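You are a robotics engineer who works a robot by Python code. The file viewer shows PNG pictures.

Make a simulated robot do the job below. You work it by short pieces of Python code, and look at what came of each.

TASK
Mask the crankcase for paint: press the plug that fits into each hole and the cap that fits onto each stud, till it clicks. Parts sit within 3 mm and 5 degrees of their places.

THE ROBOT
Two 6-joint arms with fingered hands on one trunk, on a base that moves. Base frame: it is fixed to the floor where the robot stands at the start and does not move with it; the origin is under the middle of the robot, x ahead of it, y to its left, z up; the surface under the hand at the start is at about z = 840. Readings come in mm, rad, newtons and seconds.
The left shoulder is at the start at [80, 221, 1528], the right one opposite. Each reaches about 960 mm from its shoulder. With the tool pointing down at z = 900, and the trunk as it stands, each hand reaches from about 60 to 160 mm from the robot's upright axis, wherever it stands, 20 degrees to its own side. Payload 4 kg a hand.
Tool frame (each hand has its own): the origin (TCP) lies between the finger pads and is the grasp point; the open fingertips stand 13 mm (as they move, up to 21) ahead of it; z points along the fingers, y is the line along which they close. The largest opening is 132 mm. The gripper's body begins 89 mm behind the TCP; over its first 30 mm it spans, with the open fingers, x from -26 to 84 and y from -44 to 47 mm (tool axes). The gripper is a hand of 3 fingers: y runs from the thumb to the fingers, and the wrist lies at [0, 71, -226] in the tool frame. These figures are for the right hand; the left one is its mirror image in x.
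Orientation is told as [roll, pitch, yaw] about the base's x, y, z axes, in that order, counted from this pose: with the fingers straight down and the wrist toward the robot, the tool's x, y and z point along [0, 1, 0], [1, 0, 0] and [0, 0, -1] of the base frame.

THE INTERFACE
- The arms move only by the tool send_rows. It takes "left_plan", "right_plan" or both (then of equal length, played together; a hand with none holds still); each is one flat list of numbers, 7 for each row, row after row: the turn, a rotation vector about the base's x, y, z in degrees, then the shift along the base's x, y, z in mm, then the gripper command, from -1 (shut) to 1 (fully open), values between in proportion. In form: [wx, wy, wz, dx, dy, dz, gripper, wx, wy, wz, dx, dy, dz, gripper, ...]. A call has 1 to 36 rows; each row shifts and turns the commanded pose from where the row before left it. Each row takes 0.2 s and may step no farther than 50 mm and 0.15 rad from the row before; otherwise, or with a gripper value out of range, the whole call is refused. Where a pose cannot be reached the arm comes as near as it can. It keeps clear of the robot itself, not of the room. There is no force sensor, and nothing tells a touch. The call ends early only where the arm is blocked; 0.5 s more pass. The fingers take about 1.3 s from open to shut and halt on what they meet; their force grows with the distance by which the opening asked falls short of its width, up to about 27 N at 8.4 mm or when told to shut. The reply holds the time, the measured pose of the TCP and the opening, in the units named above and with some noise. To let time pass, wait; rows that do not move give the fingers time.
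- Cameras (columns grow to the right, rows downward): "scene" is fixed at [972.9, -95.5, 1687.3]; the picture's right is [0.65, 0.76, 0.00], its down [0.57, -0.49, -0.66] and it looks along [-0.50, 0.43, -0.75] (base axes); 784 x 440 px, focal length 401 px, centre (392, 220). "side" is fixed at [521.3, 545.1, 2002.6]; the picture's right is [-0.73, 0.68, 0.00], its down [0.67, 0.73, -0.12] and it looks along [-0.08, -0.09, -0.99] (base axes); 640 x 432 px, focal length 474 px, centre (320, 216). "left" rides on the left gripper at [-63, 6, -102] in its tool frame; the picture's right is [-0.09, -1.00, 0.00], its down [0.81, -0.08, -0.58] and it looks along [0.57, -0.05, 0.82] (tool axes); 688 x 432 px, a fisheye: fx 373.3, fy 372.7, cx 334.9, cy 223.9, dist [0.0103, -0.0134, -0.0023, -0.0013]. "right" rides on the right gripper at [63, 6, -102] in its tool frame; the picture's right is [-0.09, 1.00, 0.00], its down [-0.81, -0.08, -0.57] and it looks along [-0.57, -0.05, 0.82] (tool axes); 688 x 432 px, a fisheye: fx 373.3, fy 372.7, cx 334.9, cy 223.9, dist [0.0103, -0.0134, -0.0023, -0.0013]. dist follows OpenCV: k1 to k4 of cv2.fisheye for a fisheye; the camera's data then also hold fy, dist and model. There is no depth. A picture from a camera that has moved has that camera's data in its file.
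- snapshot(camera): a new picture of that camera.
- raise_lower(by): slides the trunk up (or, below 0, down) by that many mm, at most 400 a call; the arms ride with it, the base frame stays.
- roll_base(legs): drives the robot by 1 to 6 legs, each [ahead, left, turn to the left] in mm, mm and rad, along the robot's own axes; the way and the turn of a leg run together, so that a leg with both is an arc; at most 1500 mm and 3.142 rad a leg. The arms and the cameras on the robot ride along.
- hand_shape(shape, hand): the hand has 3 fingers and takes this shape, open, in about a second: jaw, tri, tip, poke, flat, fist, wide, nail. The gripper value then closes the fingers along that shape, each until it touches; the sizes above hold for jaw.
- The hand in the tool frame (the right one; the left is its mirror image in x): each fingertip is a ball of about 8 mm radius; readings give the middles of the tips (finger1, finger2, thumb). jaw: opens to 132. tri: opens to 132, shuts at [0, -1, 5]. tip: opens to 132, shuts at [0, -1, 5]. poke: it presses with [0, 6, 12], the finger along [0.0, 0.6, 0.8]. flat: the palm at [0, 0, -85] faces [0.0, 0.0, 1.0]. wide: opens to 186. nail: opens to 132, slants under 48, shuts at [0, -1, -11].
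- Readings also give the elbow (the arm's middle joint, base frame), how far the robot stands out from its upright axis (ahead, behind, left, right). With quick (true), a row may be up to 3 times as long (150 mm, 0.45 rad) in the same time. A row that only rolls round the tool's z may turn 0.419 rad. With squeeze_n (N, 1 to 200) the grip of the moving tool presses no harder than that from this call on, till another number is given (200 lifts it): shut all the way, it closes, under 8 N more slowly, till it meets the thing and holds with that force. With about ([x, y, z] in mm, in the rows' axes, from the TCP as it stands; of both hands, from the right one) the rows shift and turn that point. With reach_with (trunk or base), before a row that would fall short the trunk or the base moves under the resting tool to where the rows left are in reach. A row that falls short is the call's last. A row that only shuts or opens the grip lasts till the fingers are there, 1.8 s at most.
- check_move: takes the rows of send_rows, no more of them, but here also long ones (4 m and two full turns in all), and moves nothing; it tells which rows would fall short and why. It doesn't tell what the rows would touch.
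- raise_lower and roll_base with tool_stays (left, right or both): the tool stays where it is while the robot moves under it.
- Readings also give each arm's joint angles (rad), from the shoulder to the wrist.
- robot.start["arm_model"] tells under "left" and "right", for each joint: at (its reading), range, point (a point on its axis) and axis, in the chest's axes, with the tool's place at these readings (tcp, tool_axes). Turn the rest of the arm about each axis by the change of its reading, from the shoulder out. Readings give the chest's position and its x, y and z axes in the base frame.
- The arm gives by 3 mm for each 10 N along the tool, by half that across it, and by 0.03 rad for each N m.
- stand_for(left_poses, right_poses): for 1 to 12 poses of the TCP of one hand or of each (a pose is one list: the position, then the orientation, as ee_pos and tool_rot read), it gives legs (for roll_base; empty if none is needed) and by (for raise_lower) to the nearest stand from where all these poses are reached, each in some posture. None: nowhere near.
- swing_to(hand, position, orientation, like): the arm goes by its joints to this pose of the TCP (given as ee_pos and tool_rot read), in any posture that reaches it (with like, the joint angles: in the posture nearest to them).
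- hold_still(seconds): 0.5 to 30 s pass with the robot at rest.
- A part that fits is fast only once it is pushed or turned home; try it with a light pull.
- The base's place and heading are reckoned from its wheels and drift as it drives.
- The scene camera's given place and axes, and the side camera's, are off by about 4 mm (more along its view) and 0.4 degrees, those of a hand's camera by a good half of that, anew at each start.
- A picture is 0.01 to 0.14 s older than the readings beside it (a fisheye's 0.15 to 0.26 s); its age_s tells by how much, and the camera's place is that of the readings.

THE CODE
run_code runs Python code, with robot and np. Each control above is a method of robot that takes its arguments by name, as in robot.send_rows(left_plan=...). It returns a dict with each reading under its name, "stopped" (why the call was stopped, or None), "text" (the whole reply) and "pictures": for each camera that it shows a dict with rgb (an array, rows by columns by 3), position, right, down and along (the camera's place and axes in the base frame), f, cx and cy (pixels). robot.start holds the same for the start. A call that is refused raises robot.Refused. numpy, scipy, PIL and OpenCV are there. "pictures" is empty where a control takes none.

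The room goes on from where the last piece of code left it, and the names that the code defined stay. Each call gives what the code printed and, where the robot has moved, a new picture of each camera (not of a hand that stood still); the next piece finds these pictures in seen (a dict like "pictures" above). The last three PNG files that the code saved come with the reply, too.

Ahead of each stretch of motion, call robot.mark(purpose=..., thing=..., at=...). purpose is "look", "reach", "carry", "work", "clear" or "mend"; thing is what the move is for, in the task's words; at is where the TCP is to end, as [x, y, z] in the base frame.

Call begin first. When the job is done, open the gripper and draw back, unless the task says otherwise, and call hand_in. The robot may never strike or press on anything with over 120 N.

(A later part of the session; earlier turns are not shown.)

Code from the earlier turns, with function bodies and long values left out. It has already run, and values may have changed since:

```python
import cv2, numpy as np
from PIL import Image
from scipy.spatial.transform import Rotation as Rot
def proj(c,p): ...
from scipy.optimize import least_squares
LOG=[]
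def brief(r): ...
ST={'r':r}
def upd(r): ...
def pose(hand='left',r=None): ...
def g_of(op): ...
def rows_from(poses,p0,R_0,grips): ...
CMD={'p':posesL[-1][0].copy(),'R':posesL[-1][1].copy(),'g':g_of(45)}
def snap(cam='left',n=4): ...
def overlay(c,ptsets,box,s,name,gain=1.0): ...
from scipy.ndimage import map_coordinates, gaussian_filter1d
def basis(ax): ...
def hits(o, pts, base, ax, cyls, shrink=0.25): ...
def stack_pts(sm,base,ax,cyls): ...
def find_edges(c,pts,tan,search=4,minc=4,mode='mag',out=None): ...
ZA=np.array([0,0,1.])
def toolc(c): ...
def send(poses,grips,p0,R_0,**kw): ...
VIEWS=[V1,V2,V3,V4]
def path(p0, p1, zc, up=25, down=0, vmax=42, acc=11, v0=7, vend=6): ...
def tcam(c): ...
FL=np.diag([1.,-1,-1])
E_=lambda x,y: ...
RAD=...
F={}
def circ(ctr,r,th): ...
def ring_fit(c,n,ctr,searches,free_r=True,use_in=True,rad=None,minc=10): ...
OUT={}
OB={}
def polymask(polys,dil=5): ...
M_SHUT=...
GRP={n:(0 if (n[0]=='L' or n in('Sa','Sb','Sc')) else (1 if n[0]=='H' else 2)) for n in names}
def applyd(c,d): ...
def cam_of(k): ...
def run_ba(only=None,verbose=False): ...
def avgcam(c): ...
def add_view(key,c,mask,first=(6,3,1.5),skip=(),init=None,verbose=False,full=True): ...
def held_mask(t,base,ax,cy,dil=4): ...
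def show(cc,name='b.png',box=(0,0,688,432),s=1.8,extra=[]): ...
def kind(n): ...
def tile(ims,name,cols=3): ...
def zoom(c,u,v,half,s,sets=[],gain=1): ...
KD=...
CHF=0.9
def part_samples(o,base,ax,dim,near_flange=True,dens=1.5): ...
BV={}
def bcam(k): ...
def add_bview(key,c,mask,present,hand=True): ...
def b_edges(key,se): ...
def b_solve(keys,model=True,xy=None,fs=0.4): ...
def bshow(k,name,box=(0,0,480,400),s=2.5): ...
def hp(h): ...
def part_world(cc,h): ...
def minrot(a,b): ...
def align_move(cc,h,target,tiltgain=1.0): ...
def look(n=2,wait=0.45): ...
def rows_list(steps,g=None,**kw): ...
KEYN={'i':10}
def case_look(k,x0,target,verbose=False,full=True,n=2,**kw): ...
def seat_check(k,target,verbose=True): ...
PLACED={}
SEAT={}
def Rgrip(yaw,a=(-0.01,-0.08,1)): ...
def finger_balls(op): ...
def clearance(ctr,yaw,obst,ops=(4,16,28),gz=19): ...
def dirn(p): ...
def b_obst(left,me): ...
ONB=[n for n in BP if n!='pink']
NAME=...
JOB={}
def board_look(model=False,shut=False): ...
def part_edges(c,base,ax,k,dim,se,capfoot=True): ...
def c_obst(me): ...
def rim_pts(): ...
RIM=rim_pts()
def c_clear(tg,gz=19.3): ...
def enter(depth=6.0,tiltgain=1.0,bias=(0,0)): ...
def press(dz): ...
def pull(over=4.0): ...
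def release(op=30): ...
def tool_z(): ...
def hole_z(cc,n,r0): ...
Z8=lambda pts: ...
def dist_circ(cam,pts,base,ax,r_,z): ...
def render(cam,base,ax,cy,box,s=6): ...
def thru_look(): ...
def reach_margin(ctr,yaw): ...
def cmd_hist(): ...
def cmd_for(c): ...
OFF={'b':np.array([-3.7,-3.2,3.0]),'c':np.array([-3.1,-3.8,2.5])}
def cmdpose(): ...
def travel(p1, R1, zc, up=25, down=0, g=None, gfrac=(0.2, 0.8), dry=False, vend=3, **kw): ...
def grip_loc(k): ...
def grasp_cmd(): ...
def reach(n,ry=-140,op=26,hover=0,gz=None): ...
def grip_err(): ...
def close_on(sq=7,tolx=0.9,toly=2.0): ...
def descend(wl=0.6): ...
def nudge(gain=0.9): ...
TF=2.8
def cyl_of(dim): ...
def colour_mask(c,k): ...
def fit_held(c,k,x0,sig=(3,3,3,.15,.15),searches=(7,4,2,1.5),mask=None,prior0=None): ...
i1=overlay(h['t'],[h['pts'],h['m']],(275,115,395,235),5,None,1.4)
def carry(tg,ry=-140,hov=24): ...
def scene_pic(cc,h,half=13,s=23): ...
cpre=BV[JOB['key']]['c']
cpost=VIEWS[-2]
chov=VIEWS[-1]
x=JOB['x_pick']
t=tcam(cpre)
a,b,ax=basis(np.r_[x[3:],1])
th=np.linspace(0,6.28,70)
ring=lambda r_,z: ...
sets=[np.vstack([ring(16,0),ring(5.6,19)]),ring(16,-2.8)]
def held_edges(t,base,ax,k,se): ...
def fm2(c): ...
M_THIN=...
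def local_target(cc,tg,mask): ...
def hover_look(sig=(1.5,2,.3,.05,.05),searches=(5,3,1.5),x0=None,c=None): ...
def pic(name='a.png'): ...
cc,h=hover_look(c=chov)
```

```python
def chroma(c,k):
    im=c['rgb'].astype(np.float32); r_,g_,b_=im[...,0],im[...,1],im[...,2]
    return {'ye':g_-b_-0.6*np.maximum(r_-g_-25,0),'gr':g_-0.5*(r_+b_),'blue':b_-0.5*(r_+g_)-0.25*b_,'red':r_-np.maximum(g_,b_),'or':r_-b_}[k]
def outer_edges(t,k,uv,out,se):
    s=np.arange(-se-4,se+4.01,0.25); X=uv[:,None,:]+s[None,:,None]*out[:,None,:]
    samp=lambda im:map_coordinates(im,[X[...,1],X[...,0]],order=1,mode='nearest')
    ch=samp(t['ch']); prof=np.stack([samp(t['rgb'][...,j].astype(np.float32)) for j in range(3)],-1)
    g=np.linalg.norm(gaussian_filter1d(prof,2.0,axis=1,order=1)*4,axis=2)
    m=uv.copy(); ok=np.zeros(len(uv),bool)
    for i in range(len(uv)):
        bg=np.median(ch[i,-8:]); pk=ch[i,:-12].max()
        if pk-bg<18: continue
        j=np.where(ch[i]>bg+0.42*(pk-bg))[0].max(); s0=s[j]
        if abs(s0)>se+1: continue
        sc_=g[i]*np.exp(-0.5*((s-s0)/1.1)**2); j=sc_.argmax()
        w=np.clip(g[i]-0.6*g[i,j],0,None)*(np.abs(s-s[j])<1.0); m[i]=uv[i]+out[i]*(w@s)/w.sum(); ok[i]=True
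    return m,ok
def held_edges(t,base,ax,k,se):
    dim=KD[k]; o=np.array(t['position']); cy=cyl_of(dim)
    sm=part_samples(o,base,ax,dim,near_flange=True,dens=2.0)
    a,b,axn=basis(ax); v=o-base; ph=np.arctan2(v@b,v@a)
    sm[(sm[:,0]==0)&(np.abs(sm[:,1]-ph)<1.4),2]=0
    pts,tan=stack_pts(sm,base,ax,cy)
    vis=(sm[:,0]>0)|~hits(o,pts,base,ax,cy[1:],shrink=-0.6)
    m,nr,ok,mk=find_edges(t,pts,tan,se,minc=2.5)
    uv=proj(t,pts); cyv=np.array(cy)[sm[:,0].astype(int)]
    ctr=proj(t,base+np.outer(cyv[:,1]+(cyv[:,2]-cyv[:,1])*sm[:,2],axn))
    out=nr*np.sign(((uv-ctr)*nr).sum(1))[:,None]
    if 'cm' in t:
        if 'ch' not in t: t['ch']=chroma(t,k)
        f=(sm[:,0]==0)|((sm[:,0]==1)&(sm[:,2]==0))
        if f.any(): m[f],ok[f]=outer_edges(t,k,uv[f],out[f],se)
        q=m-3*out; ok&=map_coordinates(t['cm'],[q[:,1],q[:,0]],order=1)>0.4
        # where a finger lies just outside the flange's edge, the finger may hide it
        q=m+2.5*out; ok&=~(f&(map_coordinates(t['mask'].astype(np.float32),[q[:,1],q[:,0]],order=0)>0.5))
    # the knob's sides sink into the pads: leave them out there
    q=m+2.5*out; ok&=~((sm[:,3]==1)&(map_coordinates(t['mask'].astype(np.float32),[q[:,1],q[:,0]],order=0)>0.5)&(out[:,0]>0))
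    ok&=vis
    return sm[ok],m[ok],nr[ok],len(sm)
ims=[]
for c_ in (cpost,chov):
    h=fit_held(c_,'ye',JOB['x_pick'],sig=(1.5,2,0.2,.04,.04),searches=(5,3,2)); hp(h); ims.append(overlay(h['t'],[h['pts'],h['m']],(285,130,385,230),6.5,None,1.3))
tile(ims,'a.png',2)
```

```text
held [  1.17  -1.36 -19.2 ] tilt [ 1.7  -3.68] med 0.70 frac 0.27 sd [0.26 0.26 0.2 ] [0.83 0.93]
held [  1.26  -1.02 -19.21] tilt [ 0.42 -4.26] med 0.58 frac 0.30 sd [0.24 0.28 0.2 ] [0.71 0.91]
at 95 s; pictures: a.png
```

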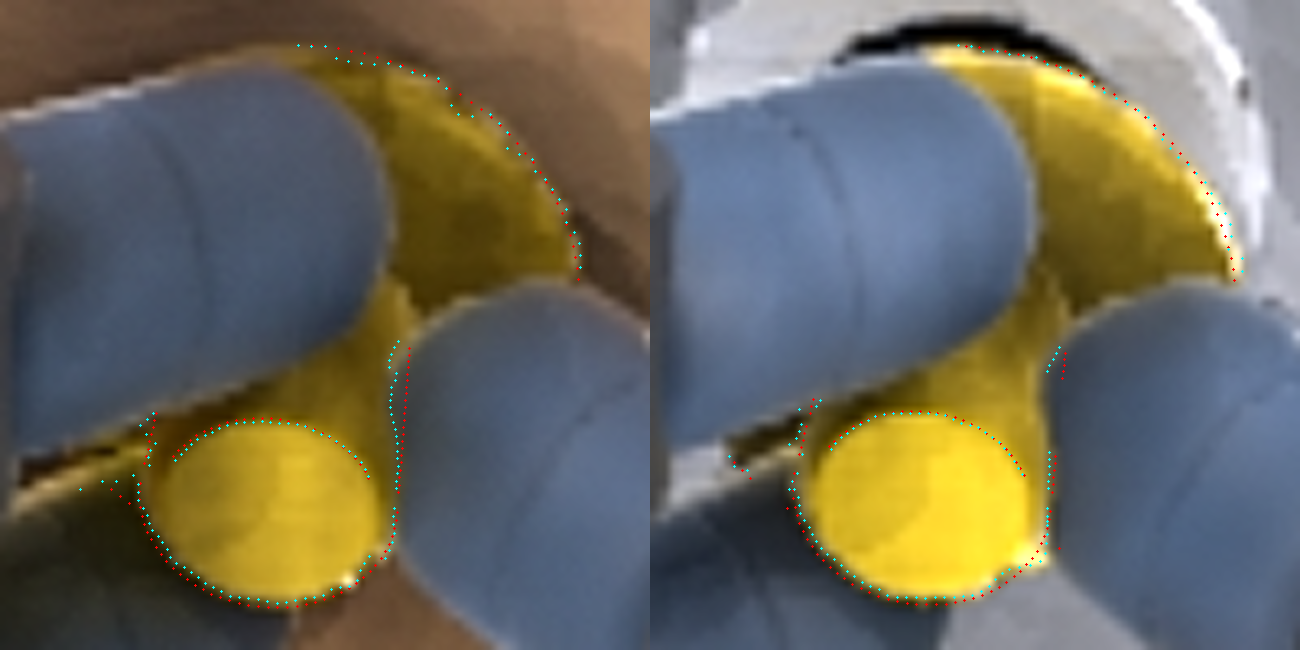

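```python
JOB['h0']=h
r=upd(robot.hold_still(seconds=0.5)); print(pose()[0]-cmdpose()[0])
cc,h=hover_look(sig=(1.5,2,.2,.04,.04),searches=(3,2)); pic()
```

```text
[-3.6  -3.62  3.23]
held [  1.16  -1.17 -19.26] tilt [ 0.75 -3.8 ] med 0.52 frac 0.31 sd [0.23 0.26 0.2 ] [0.69 0.86]
v40 n 7 d [-0.75 -1.78  0.07  0.48  1.62 -0.5 ] zg [899.98 892.25 887.91]
virt-cmd [-4.38 -5.11  3.08] local target [ 0.17 -0.05  0.  ] 173 part-target [-1.79  0.42 24.54] lean [ 0.14 -0.47] ['Hwhite', 'Hy2', 'Hg2', 'Hb_in', 'L4', 'L6', 'Sb']
at 96 s; pictures: scene, side, a.png
```

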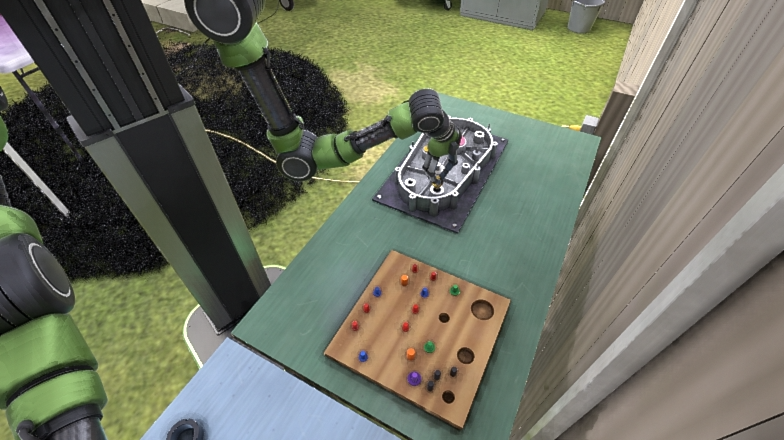

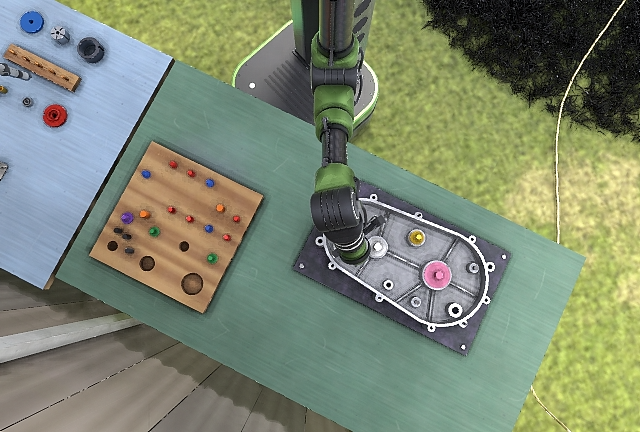

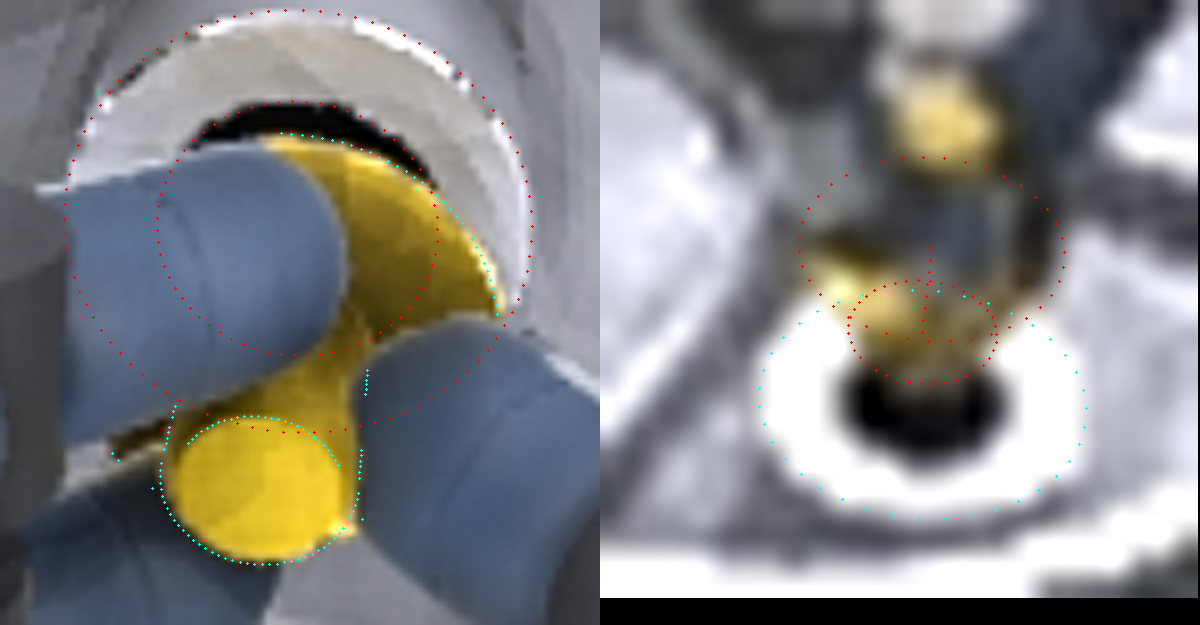

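```python
def enter(depth=6.0,tiltgain=0.7,bias=(0,0),wl=0.65,nz=1):
    cc=cam_of(JOB['ck']); h=JOB['h']; tg=JOB['tg']
    d,dR=align_move(cc,h,JOB['T']+[bias[0],bias[1],depth],tiltgain); w=np.degrees(Rot.from_matrix(dR).as_rotvec())
    if np.linalg.norm(w)<1.2: d,dR=align_move(cc,h,JOB['T']+[bias[0],bias[1],depth],0); w=w*0
    lo=toolc(cc)[0]-cmdpose()[0]; d=d+(1-wl)*(lo-OFF['c']); print('enter',d,w)
    fx=[0.6,0.4,0,0,0,0]; fz=[0.08,0.16,0.22,0.24,0.2,0.10]
    r=rows_list([[*(w*a),d[0]*a,d[1]*a,d[2]*b] for a,b in zip(fx,fz)]+[[0,0,0]]*nz)
    print('lag',round(lag(),2),r['stopped'],'open',r['left_opening'])
def lag(): return pose()[0][2]-cmdpose()[0][2]-2.5
def press(dz,**kw):
    robot.mark(purpose="work",thing=NAME[JOB['k']],at=np.round(pose()[0]-[0,0,3],0).tolist())
    n=max(2,int(np.ceil(dz/3.2))); r=rows_list([[0,0,-dz/n]]*n+[[0,0,0]],**kw); JOB['zp']=pose()[0][2]
    print('press: z',JOB['zp'],'lag',round(lag(),2),r['stopped'],'open',r['left_opening'],r['left_fingertips'])
def pull(over=3.5):
    dz=lag()+over; n=max(2,int(np.ceil(dz/4))); r=rows_list([[0,0,dz/n]]*n+[[0,0,0]])
    JOB['zq']=pose()[0][2]; print('pull: rose',round(JOB['zq']-JOB['zp'],2),'of',over,r['stopped'],r['left_fingertips']); return JOB['zq']-JOB['zp']
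def state(x0=None):
    # place of the hand and of the part's top, from one picture
    p,c=tool_z(); h=fit_held(c,JOB['k'],JOB['h']['x'] if x0 is None else x0,sig=(.7,1.5,3,.03,.03),searches=(5,3,2))
    return p,c,h
def press_pull(force_mm=7,over=3.5,seat=3.0,**kw):
    cc=cam_of(JOB['ck']); w,ax=part_world(cc,JOB['h']); pa=toolc(cc)[0]; left=w[2]-JOB['T'][2]-seat
    press(left+force_mm-lag(),**kw); pb,cb=tool_z(); print('   to go was %.1f, hand moved'%left,pb-pa)
    pull(over); pc,cq=tool_z(); print('   hand moved',pc-pb)
    tile([zoom(c_,335,175,55,3.8,gain=1.3) for c_ in (cc,cb,cq)],'c.png',3)
    return pb-pa,pc-pb
def entered(lim=8.5):
    cc,h=hover_look(sig=(1,1.5,.3,.04,.04),searches=(4,2),x0=JOB['h']['x']); pic(); w,ax=part_world(cc,h)
    return w[2]-JOB['T'][2]<lim and lag()<2.5 and np.linalg.norm((w-JOB['T'])[:2])<1.8
enter()
if entered(): press_pull()
```

```text
enter [  1.35  -0.88 -18.34] [-0. -0.  0.]
lag -0.72 None open 2.7
held [  1.33  -1.43 -19.37] tilt [ 0.54 -3.05] med 0.69 frac 0.27 sd [0.35 0.28 0.29] [0.95 0.95]
v41 n 5 d [-0.17 -1.45  1.15  2.25  0.25 -0.79] zg [899.95 892.22 887.88]
virt-cmd [-4.03 -4.29  3.44] local target [0.21 0.01 0.  ] 65 part-target [ 0.08 -0.14  6.49] lean [-0.12  0.23] ['Hwhite', 'Hg2', 'Hb_in', 'L4', 'L6']
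press: z 911.4 lag 5.69 None open 4.6 [[-11.9, 6.6, 5.4], [11.8, 10.0, 4.3], [-0.5, -7.1, 3.2]]
v42 n 6 d [ 0.11 -1.78  0.82  0.94  0.95 -0.44] zg [899.95 892.22 887.88]
   to go was 3.5, hand moved [ 0.8  -0.06 -5.56]
pull: rose 0.9 of 3.5 None [[-11.9, 6.6, 5.4], [11.8, 10.0, 4.3], [-0.5, -7.1, 3.2]]
v43 n 6 d [ 0.3  -1.23 -0.02  1.79  1.57 -1.34] zg [899.95 892.22 887.88]
   hand moved [ 0.1   0.38 -0.05]
at 100 s; pictures: scene, left, side, a.png, c.png
```

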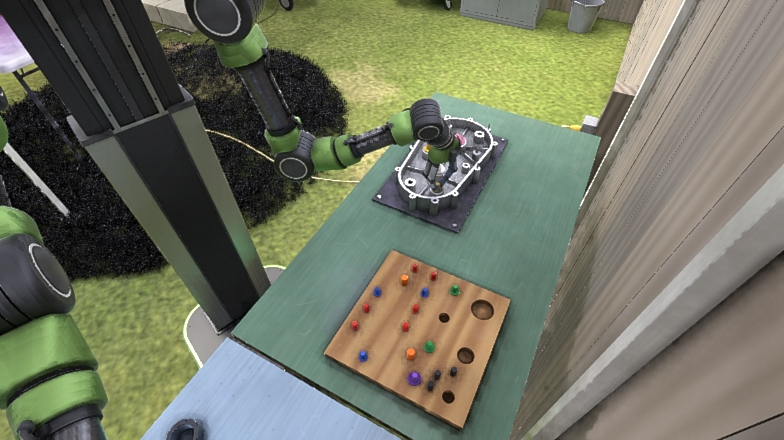

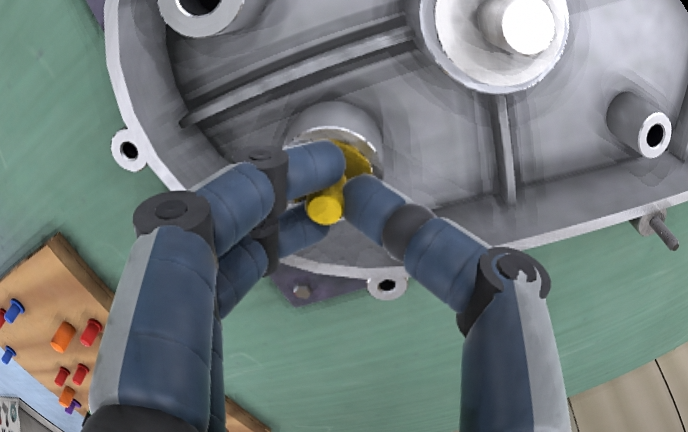

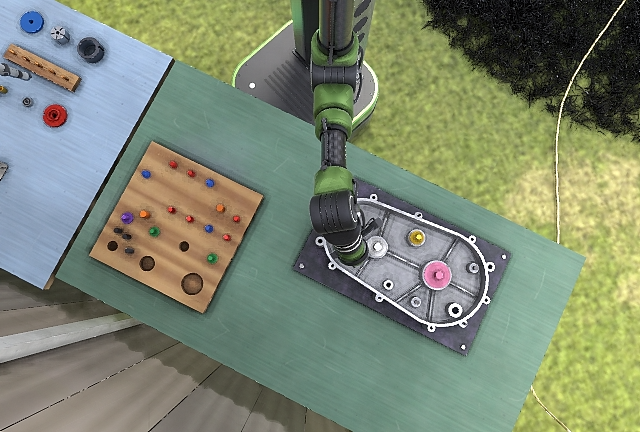

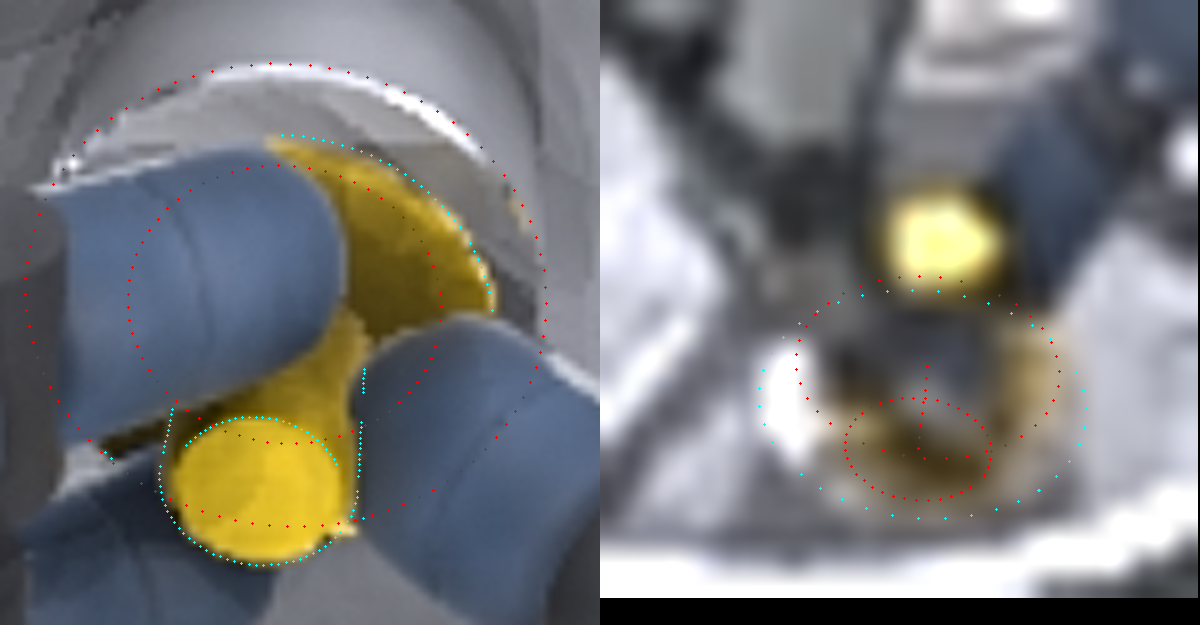

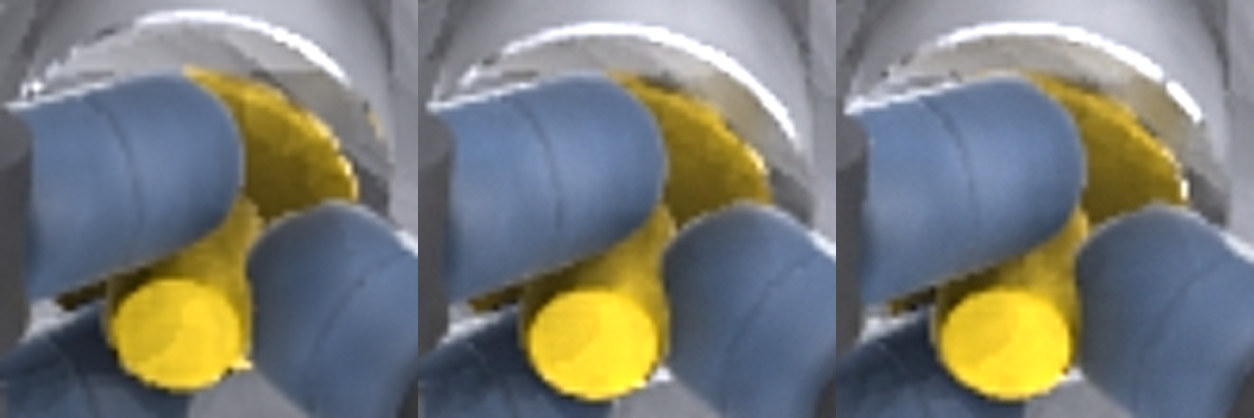

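```python
def release(op=22):
    robot.mark(purpose="clear",thing=NAME[JOB['k']],at=np.round(pose()[0]+[0,0,3],0).tolist())
    r=rows_list([[0,0,0,0,0,0,g_of(op)]]); print('sprang up',round(pose()[0][2]-JOB['zq'],2),'open',r['left_opening'])
    ONB.remove(JOB['n']); cc,pts=seat_check(JOB['k'],JOB['tg']); show(cc,'b.png',box=(260,110,410,245),s=4,extra=[pts])
release(22)
def c_clear(tg,gz=19.0,ops=(3,12),up=3.0): print(tg,round(dirn(F[tg])),[(ry,)+tuple(map(str,clearance(F[tg]+[0,0,up],dirn(F[tg])+ry,c_obst(tg),gz=gz,ops=ops))) for ry in (-160,-150,-140,-130,-120,-110)])
for t in ('Hg1','Hg2'):
    for gz in (19,21): c_clear(t,gz)
    print(np.linalg.norm(RIM-F[t][:2],axis=1).min(),[(ry,reach_margin(F[t]+[0,0,3],dirn(F[t])+ry)) for ry in range(-160,-100,10)])
def travel(p1,R1,zc,up=25,down=0,g=None,dry=False,vend=3,nz=2,**kw):
    p0,R_0=cmdpose()
    w=Rot.from_matrix(R1@R_0.T).as_rotvec(); vm=46
    while True:
        pts,h=path(p0,p1,zc,up,down,vmax=vm,vend=vend,acc=11,**kw)
        if np.linalg.norm(w)*np.max(np.diff(np.r_[0,h]))<0.14: break
        vm-=3
    pts=np.vstack([pts]+[pts[-1]]*nz); h=np.r_[h,[1]*nz]
    g0=CMD['g']; g=g0 if g is None else g
    poses=[(p,Rot.from_rotvec(w*hi).as_matrix()@R_0) for p,hi in zip(pts,h)]
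    gr=[g if hi>0.3 else g0 for hi in h]
    LP=rows_from(poses,p0,R_0,gr)
    ck=robot.check_move(left_plan=LP)['text']
    if dry or not ck.startswith('every'):
        print(ck); print(pts)
        if not dry: raise RuntimeError('not in reach')
        return
    r=send(poses,gr,p0,R_0); print('rows',len(poses),'reading-cmd',pose()[0]-p1,r['stopped'])
    return r
reach('gr1',-140,op=26,gz=20.5)
h=close_on(7)
```

```text
sprang up 2.2 open 23.0
v44 n 7 d [-0.26 -2.03  0.56  2.32  0.65 -0.76] zg [899.97 892.25 887.91]
seated ye Hy2 offset [ 0.98 -0.18  2.15] lean [-0.5   0.15] med 0.27 171 227
Hg1 73 [(-160, '-2.4', 'Sa'), (-150, '0.1', 'rim'), (-140, '1.3', 'rim'), (-130, '2.6', 'rim'), (-120, '4.4', 'rim'), (-110, '5.7', 'rim')]
Hg1 73 [(-160, '-2.4', 'Sa'), (-150, '1.4', 'rim'), (-140, '2.4', 'rim'), (-130, '4.0', 'rim'), (-120, '5.7', 'rim'), (-110, '6.6', 'rim')]
25.46994433193975 [(-160, np.float64(0.24)), (-150, np.float64(0.43)), (-140, np.float64(0.6)), (-130, np.float64(0.58)), (-120, np.float64(0.51)), (-110, np.float64(0.44))]
Hg2 55 [(-160, '2.1', 'rim'), (-150, '0.9', 'rim'), (-140, '0.4', 'rim'), (-130, '-0.1', 'rim'), (-120, '-0.1', 'rim'), (-110, '0.0', 'rim')]
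Hg2 55 [(-160, '3.5', 'rim'), (-150, '2.5', 'rim'), (-140, '2.1', 'rim'), (-130, '1.6', 'rim'), (-120, '1.6', 'rim'), (-110, '1.7', 'rim')]
24.092959095485288 [(-160, np.float64(0.19)), (-150, np.float64(0.34)), (-140, np.float64(0.3)), (-130, np.float64(0.23)), (-120, np.float64(0.15)), (-110, np.float64(0.06))]
rows 16 reading-cmd [-1.88 -3.17 -1.05] None
b45 d [-1.02 -0.46  0.61  2.62  0.12 -0.95] med 0.22 ['red2', 'blue1', 'blue3', 'or1', 'blk1', 'gr1'] part in hand frame [  0.51  -2.74 -17.98]
virt-cmd [-3.2  -2.79  0.42]
grip error [-0.39 -0.76  2.52]
NOT CLOSING
at 104 s; pictures: scene, left, side, b.png
```

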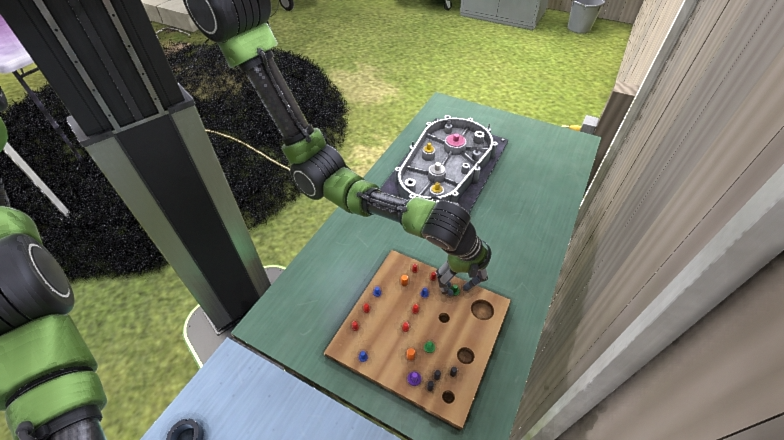

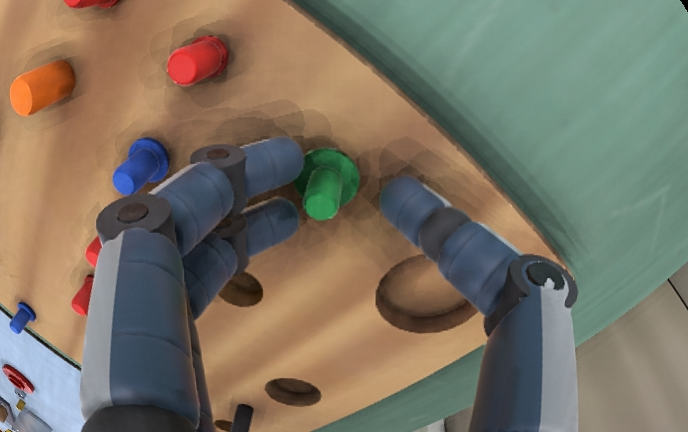

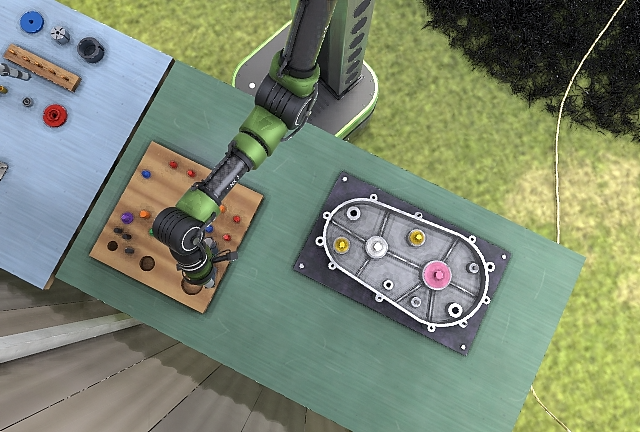

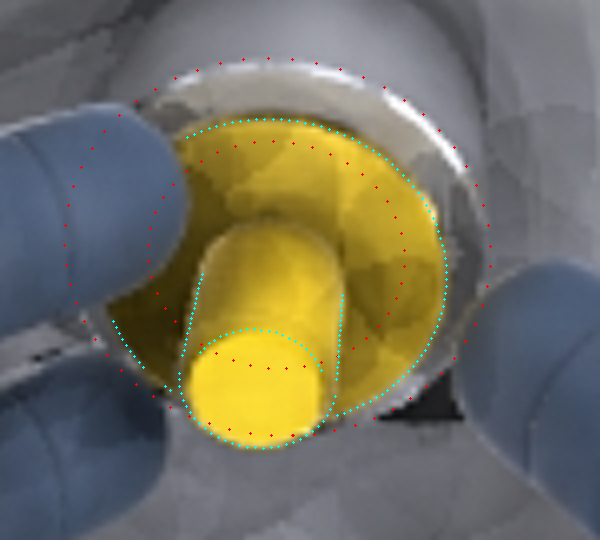

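```python
print(ST['r']['chest position'],ST['r']['trunk travel left (down, up)'])
r=upd(robot.hold_still(seconds=0.5)); print(pose()[0]-cmdpose()[0],r['chest position'],r['trunk travel left (down, up)'])
cc=board_look(); print('virt-cmd',toolc(cc)[0]-cmdpose()[0],grip_err()[1])
print(LOG[-1][0][:,3:6])
```

```text
[88.5, -24.8, 1396.9] [-650.0, 190.0]
[-1.88 -3.07 -0.95] [88.5, -24.8, 1396.9] [-650.0, 190.0]
b46 d [-0.95 -0.77  0.43  3.21  0.11 -1.04] med 0.22 ['red2', 'blue1', 'blue3', 'or1', 'blk1', 'gr1'] part in hand frame [  0.55  -2.66 -17.85]
virt-cmd [-3.15 -2.93  0.3 ] [-0.35 -0.68  2.65]
[[  0.     0.     6.68]
 [  0.     0.    12.98]
 [  8.61  -6.4   17.22]
 [ 27.57 -20.5    6.3 ]
 [ 35.17 -26.16   2.21]
 [ 35.22 -26.2    0.21]
 [ 35.22 -26.2    0.  ]
 [ 35.22 -26.2   -0.34]
 [ 35.02 -26.05  -4.4 ]
 [ 31.96 -23.77 -16.82]
 [  6.44  -4.79 -29.26]
 [  0.    -0.   -18.61]
 [  0.     0.    -9.16]
 [  0.     0.    -2.86]
 [  0.     0.     0.  ]
 [  0.     0.     0.  ]]
at 104 s; pictures: scene, side
```

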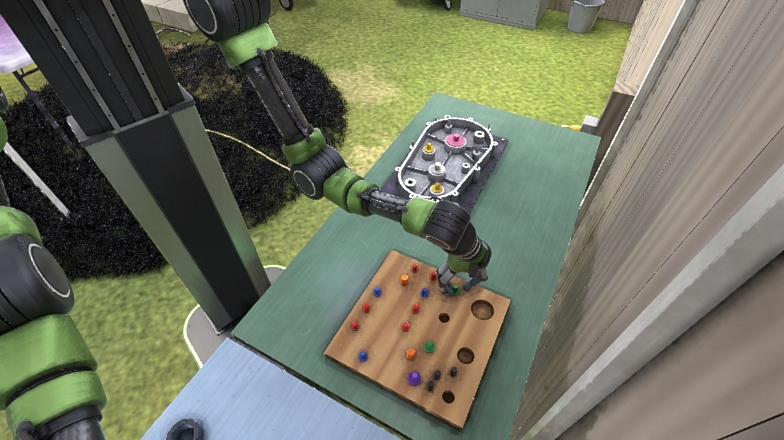

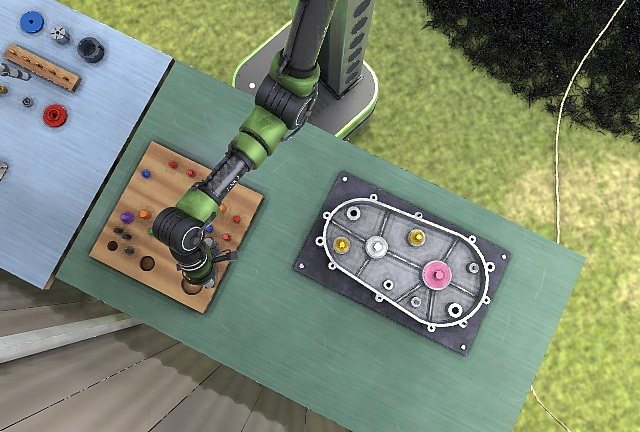

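```python
def path(p0,p1,zc,up=25,down=0,vmax=42,acc=11,v0=7,vend=6):
    p0=np.array(p0,float);p1=np.array(p1,float)
    a=p0+[0,0,up]; b=p1+[0,0,down]
    t=np.linspace(0,1,400)[:,None]
    h=t**3*(10-15*t+6*t*t)
    z=np.where(t<0.5,a[2]+(zc-a[2])*(1-(1-np.clip(t/0.42,0,1))**2),b[2]+(zc-b[2])*(1-(1-np.clip((1-t)/0.42,0,1))**2))
    mid=np.hstack([a[:2]+(b-a)[:2]*h,z])
    pts=np.vstack([np.linspace(p0,a,20),mid,np.linspace(b,p1,20)]); hh=np.r_[np.zeros(20),h[:,0],np.ones(20)]
    s=np.r_[0,np.cumsum(np.linalg.norm(np.diff(pts,axis=0),axis=1)+1e-9)]
    vs=np.array([6,11,17,25,34,43]+[99]*60); ve=np.array([1.5,4,7,11,16,23,31,40]+[99]*60)
    for n in range(1,60):
        v=np.minimum(np.minimum(vs[:n],ve[:n][::-1]),vmax)
        if v.sum()>=s[-1]: break
    sk=np.cumsum(v)*s[-1]/v.sum()
    return np.stack([np.interp(sk,s,pts[:,i]) for i in range(3)],1),np.interp(sk,s,hh)
rows_list([[0,0,1.3],[0,0,0.9],[0,0,0]]); cc=board_look(); print('virt-cmd',toolc(cc)[0]-cmdpose()[0])
h=close_on(7)
```

```text
b47 d [-0.3  -0.77 -0.42  3.38  0.16 -0.89] med 0.25 ['red2', 'blue1', 'blue3', 'or1', 'blk1', 'gr1'] part in hand frame [  1.03  -2.3  -20.09]
virt-cmd [-3.74 -2.77  0.37]
grip error [ 0.13 -0.32  0.41]
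t 106.8 stopped None L [694.4, 347.8, 878.8] [-0.008, -0.085, -2.17] open 0.7 tips [[-11.7, 5.9, 3.7], [12.2, 10.7, 5.2], [0.5, -5.4, 3.1]]
held [  0.29  -3.35 -20.11] tilt [-0.17 -4.25] med 0.42 frac 0.20 sd [0.39 0.3  0.2 ] [1.22 1.05]
at 107 s; pictures: scene, left, side, a.png
```

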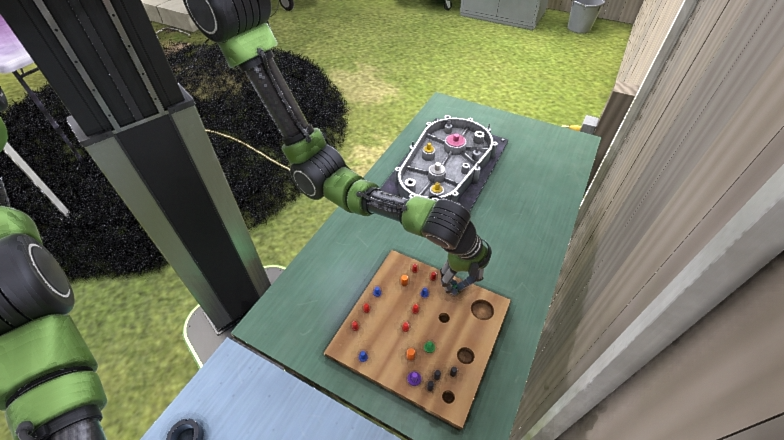

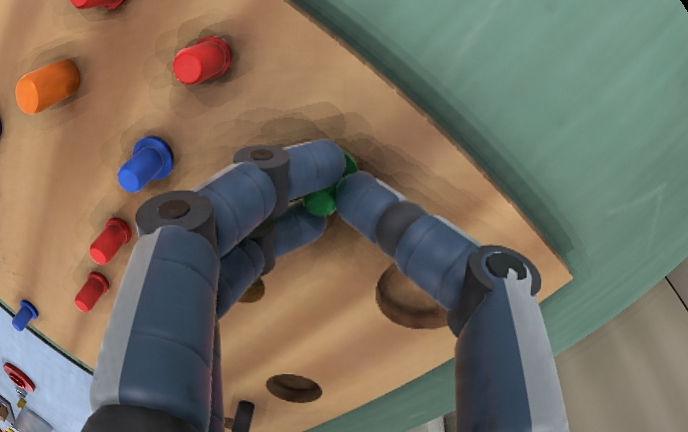

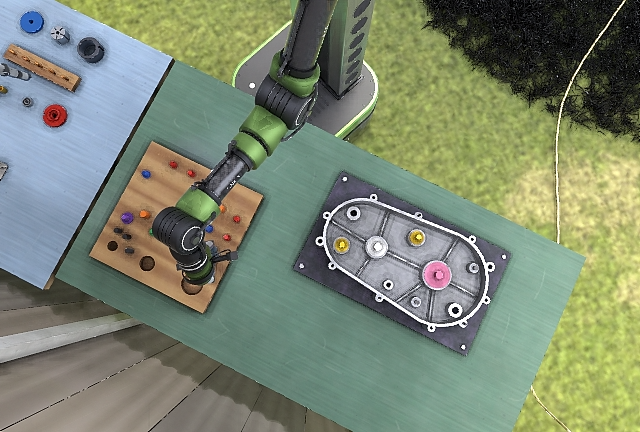

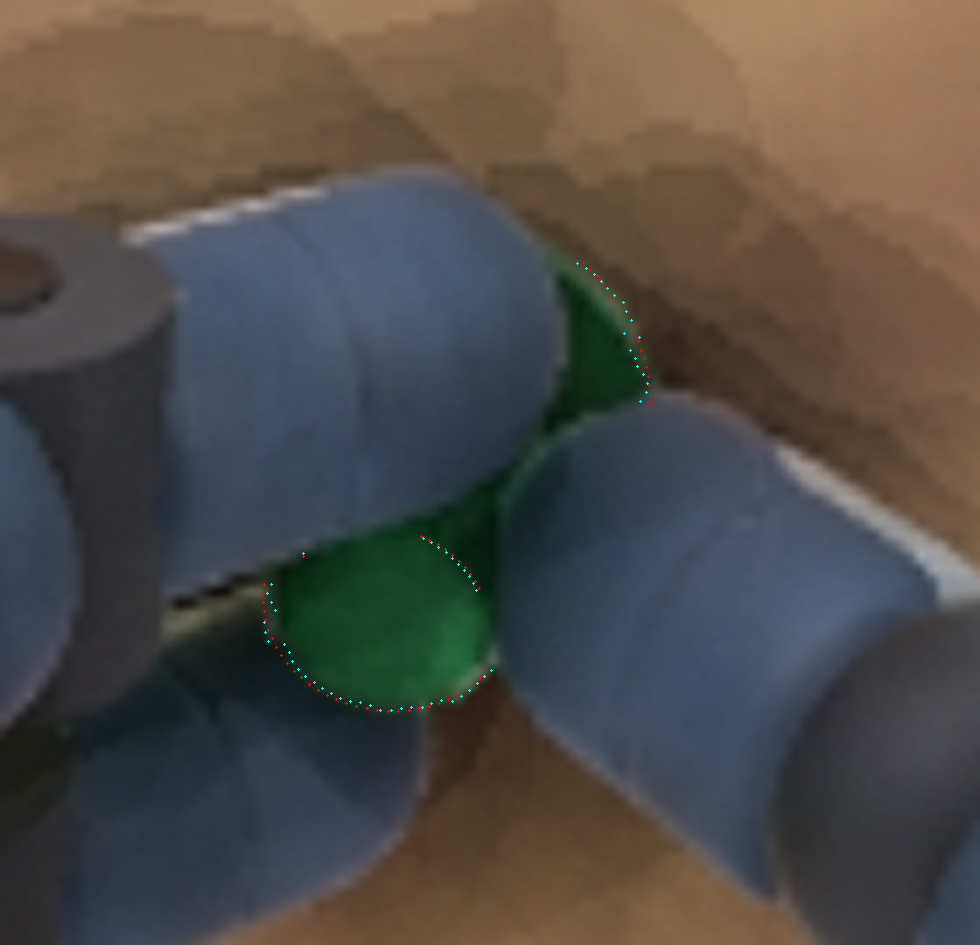

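```python
def send(poses,grips,p0,R_0,**kw):
    LP=rows_from(poses,p0,R_0,grips)
    if JOB.get('sq'): kw['squeeze_n']=JOB.pop('sq')
    r=upd(robot.send_rows(left_plan=LP,**kw)); CMD['g']=grips[-1]
    LOG.append((np.array(LP).reshape(-1,7),r['left_ee_pos'],r['left_tool_rot']))
    return r
def carry(tg,ry=-140,hov=23,sq=None):
    h=JOB['h0']; JOB['tg']=tg; a=np.r_[0.5*JOB['x_pick'][3:]+0.5*h['x'][3:],1]; R=Rgrip(dirn(F[tg])+ry,a)
    ps=F[tg]+[0,0,3.0]-R@FL@h['x'][:3]; JOB['sq']=sq
    robot.mark(purpose="carry",thing=NAME[JOB['k']],at=np.round(ps,0).tolist())
    travel(ps-OFF['c']+[0,0,hov-3],R,max(972,ps[2]+hov+22),up=20,down=10)
    brief(ST['r'])
OFF['c']=np.array([-3.3,-4.0,1.5])
carry('Hg1',-118,sq=5); cc,h=hover_look(sig=(1.5,2,.3,.035,.035)); pic()
```

```text
rows 25 reading-cmd [-1.62 -2.88  2.38] None
t 112.2 stopped None L [351.1, 820.9, 936.0] [-0.003, -0.075, -0.787] open 0.0 tips [[-11.3, 4.9, 4.2], [12.2, 10.7, 5.2], [0.5, -5.4, 3.1]]
held [  0.43  -5.05 -20.11] tilt [-0.39 -4.15] med 0.35 frac 0.05 sd [0.62 0.6  0.3 ] [1.99 1.98]
v48 n 4 d [ 0.92 -0.57  0.02 -0.47  2.08 -1.62] zg [900.03 892.3  887.96]
virt-cmd [-1.17 -3.57  1.51] local target [-0.08 -0.14  0.  ] 192 part-target [ 3.14 -0.4  23.07] lean [-0.05  0.03] ['Hg1', 'Hb_in', 'L2', 'Se']
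at 112 s; pictures: scene, left, side, a.png
```

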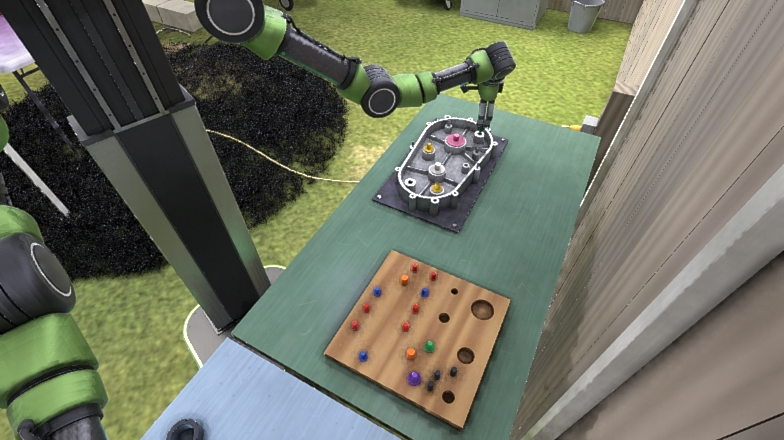

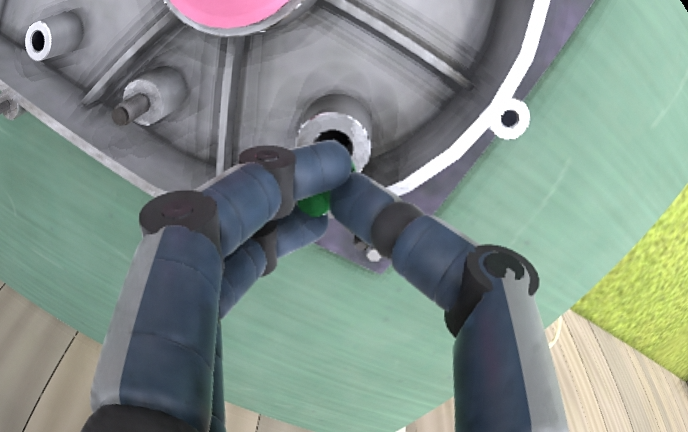

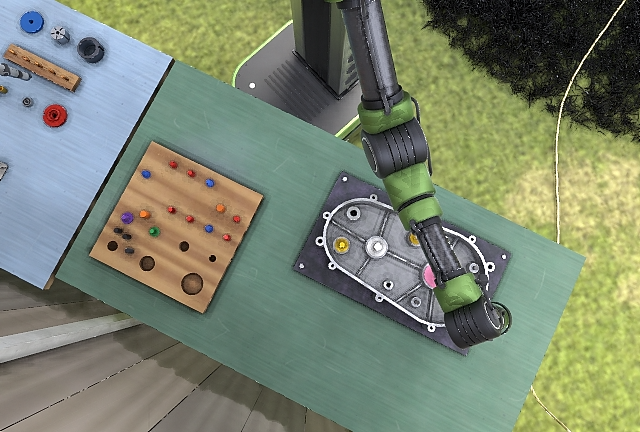

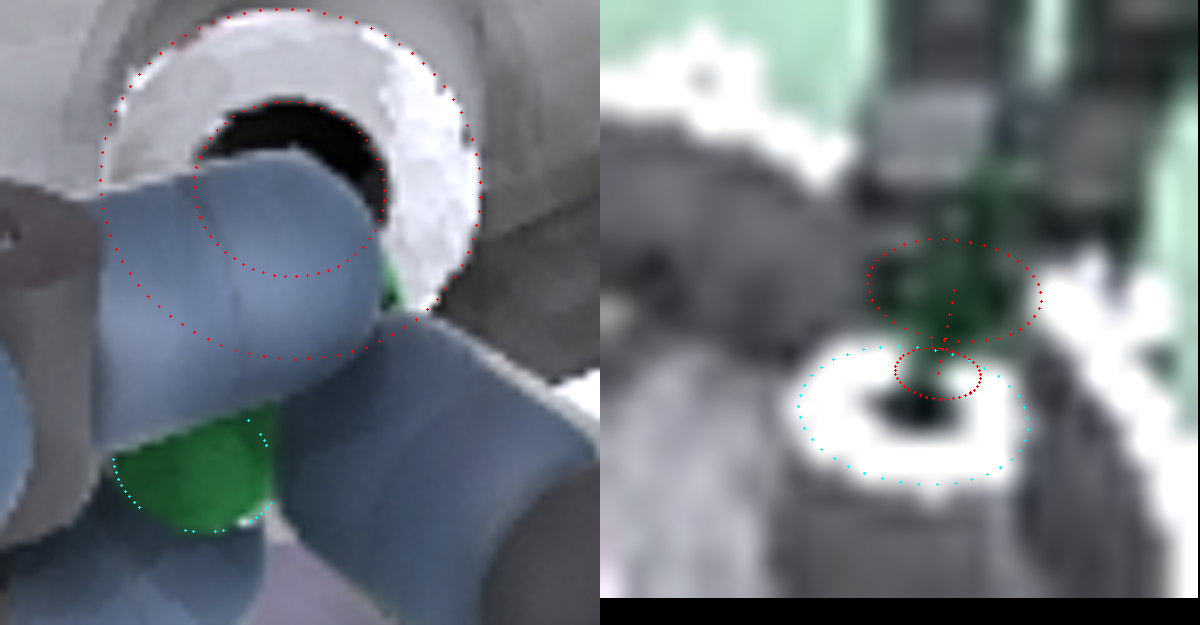

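```python
scam=JOB['scam']; cc=cam_of(JOB['ck']); h=JOB['h']; w_,ax=part_world(cc,h)
for z in (19,0,-3,-8,-14): print(z,proj(scam,w_+z*ax))
print('hole',proj(scam,JOB['T']))
im=scam['rgb']; g=chroma(scam,'gr')
print('   ',np.arange(474,488))
for v in range(122,137): print(v,im[v,474:488].mean(1).astype(int),g[v,474:488].astype(int))
t=h['t']; th=np.linspace(0,6.28,70); ims=[]
for x in (h['x'],np.array([-0.9,-5.05,-20.1,.062,-.072])):
    a,b,ax=basis(np.r_[x[3:],1]); ring=lambda r_,z:proj(t,x[:3]+z*ax+r_*(np.outer(np.cos(th),a)+np.outer(np.sin(th),b)))
    ims.append(overlay(t,[np.vstack([ring(12,0),ring(5.75,18.1)]),ring(12,-2.8)],(285,140,370,225),7.5,None,1.4))
tile(ims,'a.png',2)
```

```text
19 [481.9  123.11]
0 [480.91 128.12]
-3 [480.76 128.9 ]
-8 [480.5 130.2]
-14 [480.2  131.74]
hole [479.08 133.56]
    [474 475 476 477 478 479 480 481 482 483 484 485 486 487]
122 [253 255 213 105  97 107 104 104  89  49  60  63  76  81] [2 0 3 1 0 0 0 1 5 6 4 0 0 0]
123 [139 250 131  66 101 109 105 106  71  69  85  69  76  76] [ 0  0  0 -1 -1  0  0  5 12 13  7  2  0  0]
124 [ 77 115  84  36  42  57  54  47  40  49  45  55  77  84] [-1 -1 -1 -1 -1  0  1  6 13 14  8  2  0  1]
125 [85 81 78 55 55 57 48 64 31 43 43 29 39 39] [-1 -1 -1 -1  0  0  3  7 11 11  6  1  0  1]
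126 [86 83 77 74 80 84 47 45 29 48 50 41 43 70] [-2 -1 -1 -1  0  4  7 10 11  8  3  0  0  0]
127 [ 79  81  80  58  33  45  45  48  36  64  77 107 123 176] [-2 -2 -1  0  3  8 12 14 12  7  2  0 -1  0]
128 [ 74  78  79  57  32  59  44  39  30  35  88 208 210 183] [-2 -2 -1  2  7 12 15 16 14  9  3 -1 -3 -3]
129 [ 73  74  70  58  35  41  31  32  36  35 102 254 255 223] [-2 -2 -1  2  9 15 18 18 16 11  5  1  0 -4]
130 [ 65  63  99 108 101  75  39  27  49  67  81 135 235 255] [-2 -2 -2  1  8 16 19 18 16 11  5  0 -2  0]
131 [ 52 128 241 255 237 102  48  77 105  84  72  66 129 255] [-2 -3 -2  0  4 12 15 12  9  6  2  0 -2  0]
132 [121 255 255 255 189  81  80 188 254 198  83  55  83 199] [-2  0  0  0  1  6  8  5  0  1  0 -1 -2 -2]
133 [186 255 255 149  62  29  24 114 255 255 108  46  65 101] [-2  0  0 -1  0  2  3  1  0  0 -1 -1 -2 -3]
134 [167 255 255 239 123  64  63 119 255 255 141  69  70  60] [-2  0  0 -1 -1  0  0  0  0  0 -1 -1 -2 -2]
135 [121 255 255 255 255 203 204 229 255 242 101  65  73  72] [-1  0  0  0  0 -2 -1 -1  0 -2 -2 -2 -2 -3]
136 [ 78 110 132 217 255 255 255 255 255 227  94  65  71  79] [-1 -1 -1 -2  0  0  0  0  0 -2 -2 -2 -2 -2]
at 112 s; pictures: a.png
```

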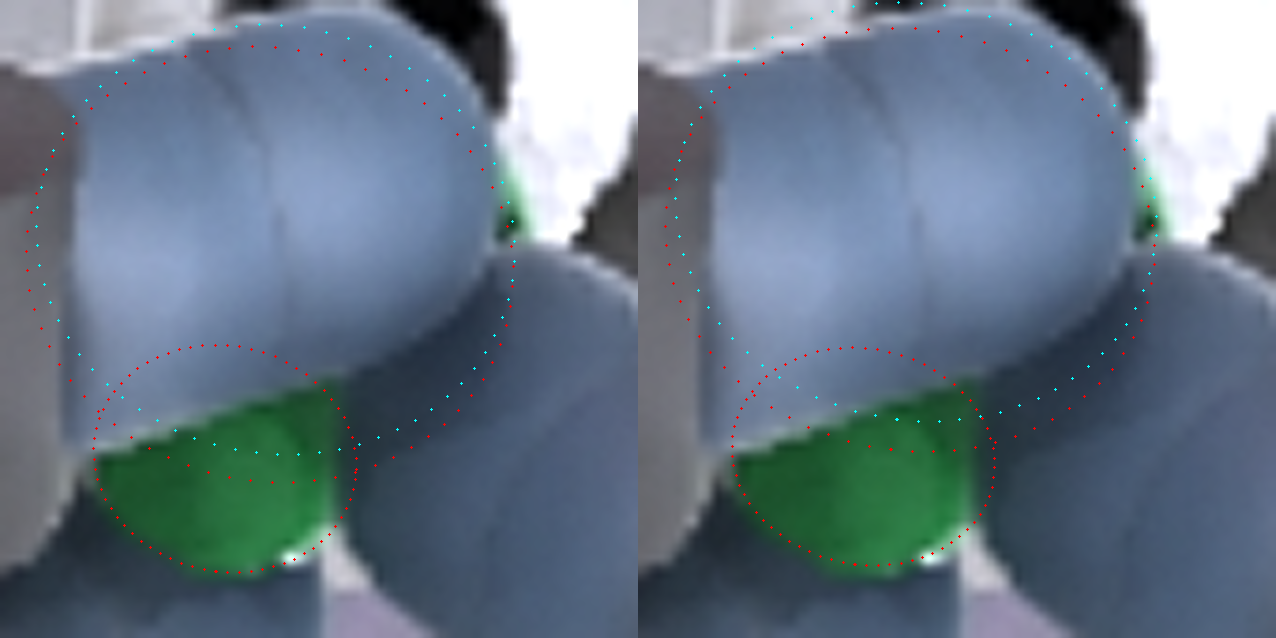

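```python
JOB['h']['x']=np.array([-0.3,-4.4,-20.1,0.036,-0.108])
def lag(): return pose()[0][2]-cmdpose()[0][2]-JOB.get('z0',2.5)
def enter(depth=6.0,tiltgain=0.7,bias=(0,0),wl=0.7,nz=1):
    cc=cam_of(JOB['ck']); h=JOB['h']; tg=JOB['tg']
    JOB['z0']=0.5*(pose()[0][2]+toolc(cc)[0][2])-cmdpose()[0][2]+0.3
    d,dR=align_move(cc,h,JOB['T']+[bias[0],bias[1],depth],tiltgain); w=np.degrees(Rot.from_matrix(dR).as_rotvec())
    if np.linalg.norm(w)<1.2: d,dR=align_move(cc,h,JOB['T']+[bias[0],bias[1],depth],0); w=w*0
    lo=toolc(cc)[0]-cmdpose()[0]; d[:2]+=(1-wl)*(lo-OFF['c'])[:2]; print('enter',d,w)
    fx=[0.6,0.4,0,0,0,0]; fz=[0.08,0.16,0.22,0.24,0.2,0.10]
    r=rows_list([[*(w*a),d[0]*a,d[1]*a,d[2]*b] for a,b in zip(fx,fz)]+[[0,0,0]]*nz)
    print('lag',round(lag(),2),r['stopped'],'open',r['left_opening'],r['left_fingertips'])
enter()
ok=entered(); print(ok)
```

```text
enter [ -2.28   0.5  -17.18] [ 0.22 -2.17  0.  ]
lag 0.71 None open 0.0 [[-11.3, 4.9, 4.2], [12.2, 10.7, 5.2], [0.5, -5.4, 3.1]]
held [ -0.21  -5.01 -20.1 ] tilt [ 2.59 -6.94] med 0.46 frac 0.09 sd [0.67 0.64 0.29] [2.12 2.05]
v49 n 4 d [ 1.21 -1.14 -0.27  0.15  1.31 -0.6 ] zg [900.01 892.3  888.  ]
virt-cmd [-2.43 -3.14  2.65] local target [-0.14  0.    0.  ] 81 part-target [ 0.22 -0.06  7.24] lean [1.57 0.32] ['Hb_in', 'L2', 'Sa', 'Se']
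True
at 114 s; pictures: scene, left, side, a.png
```

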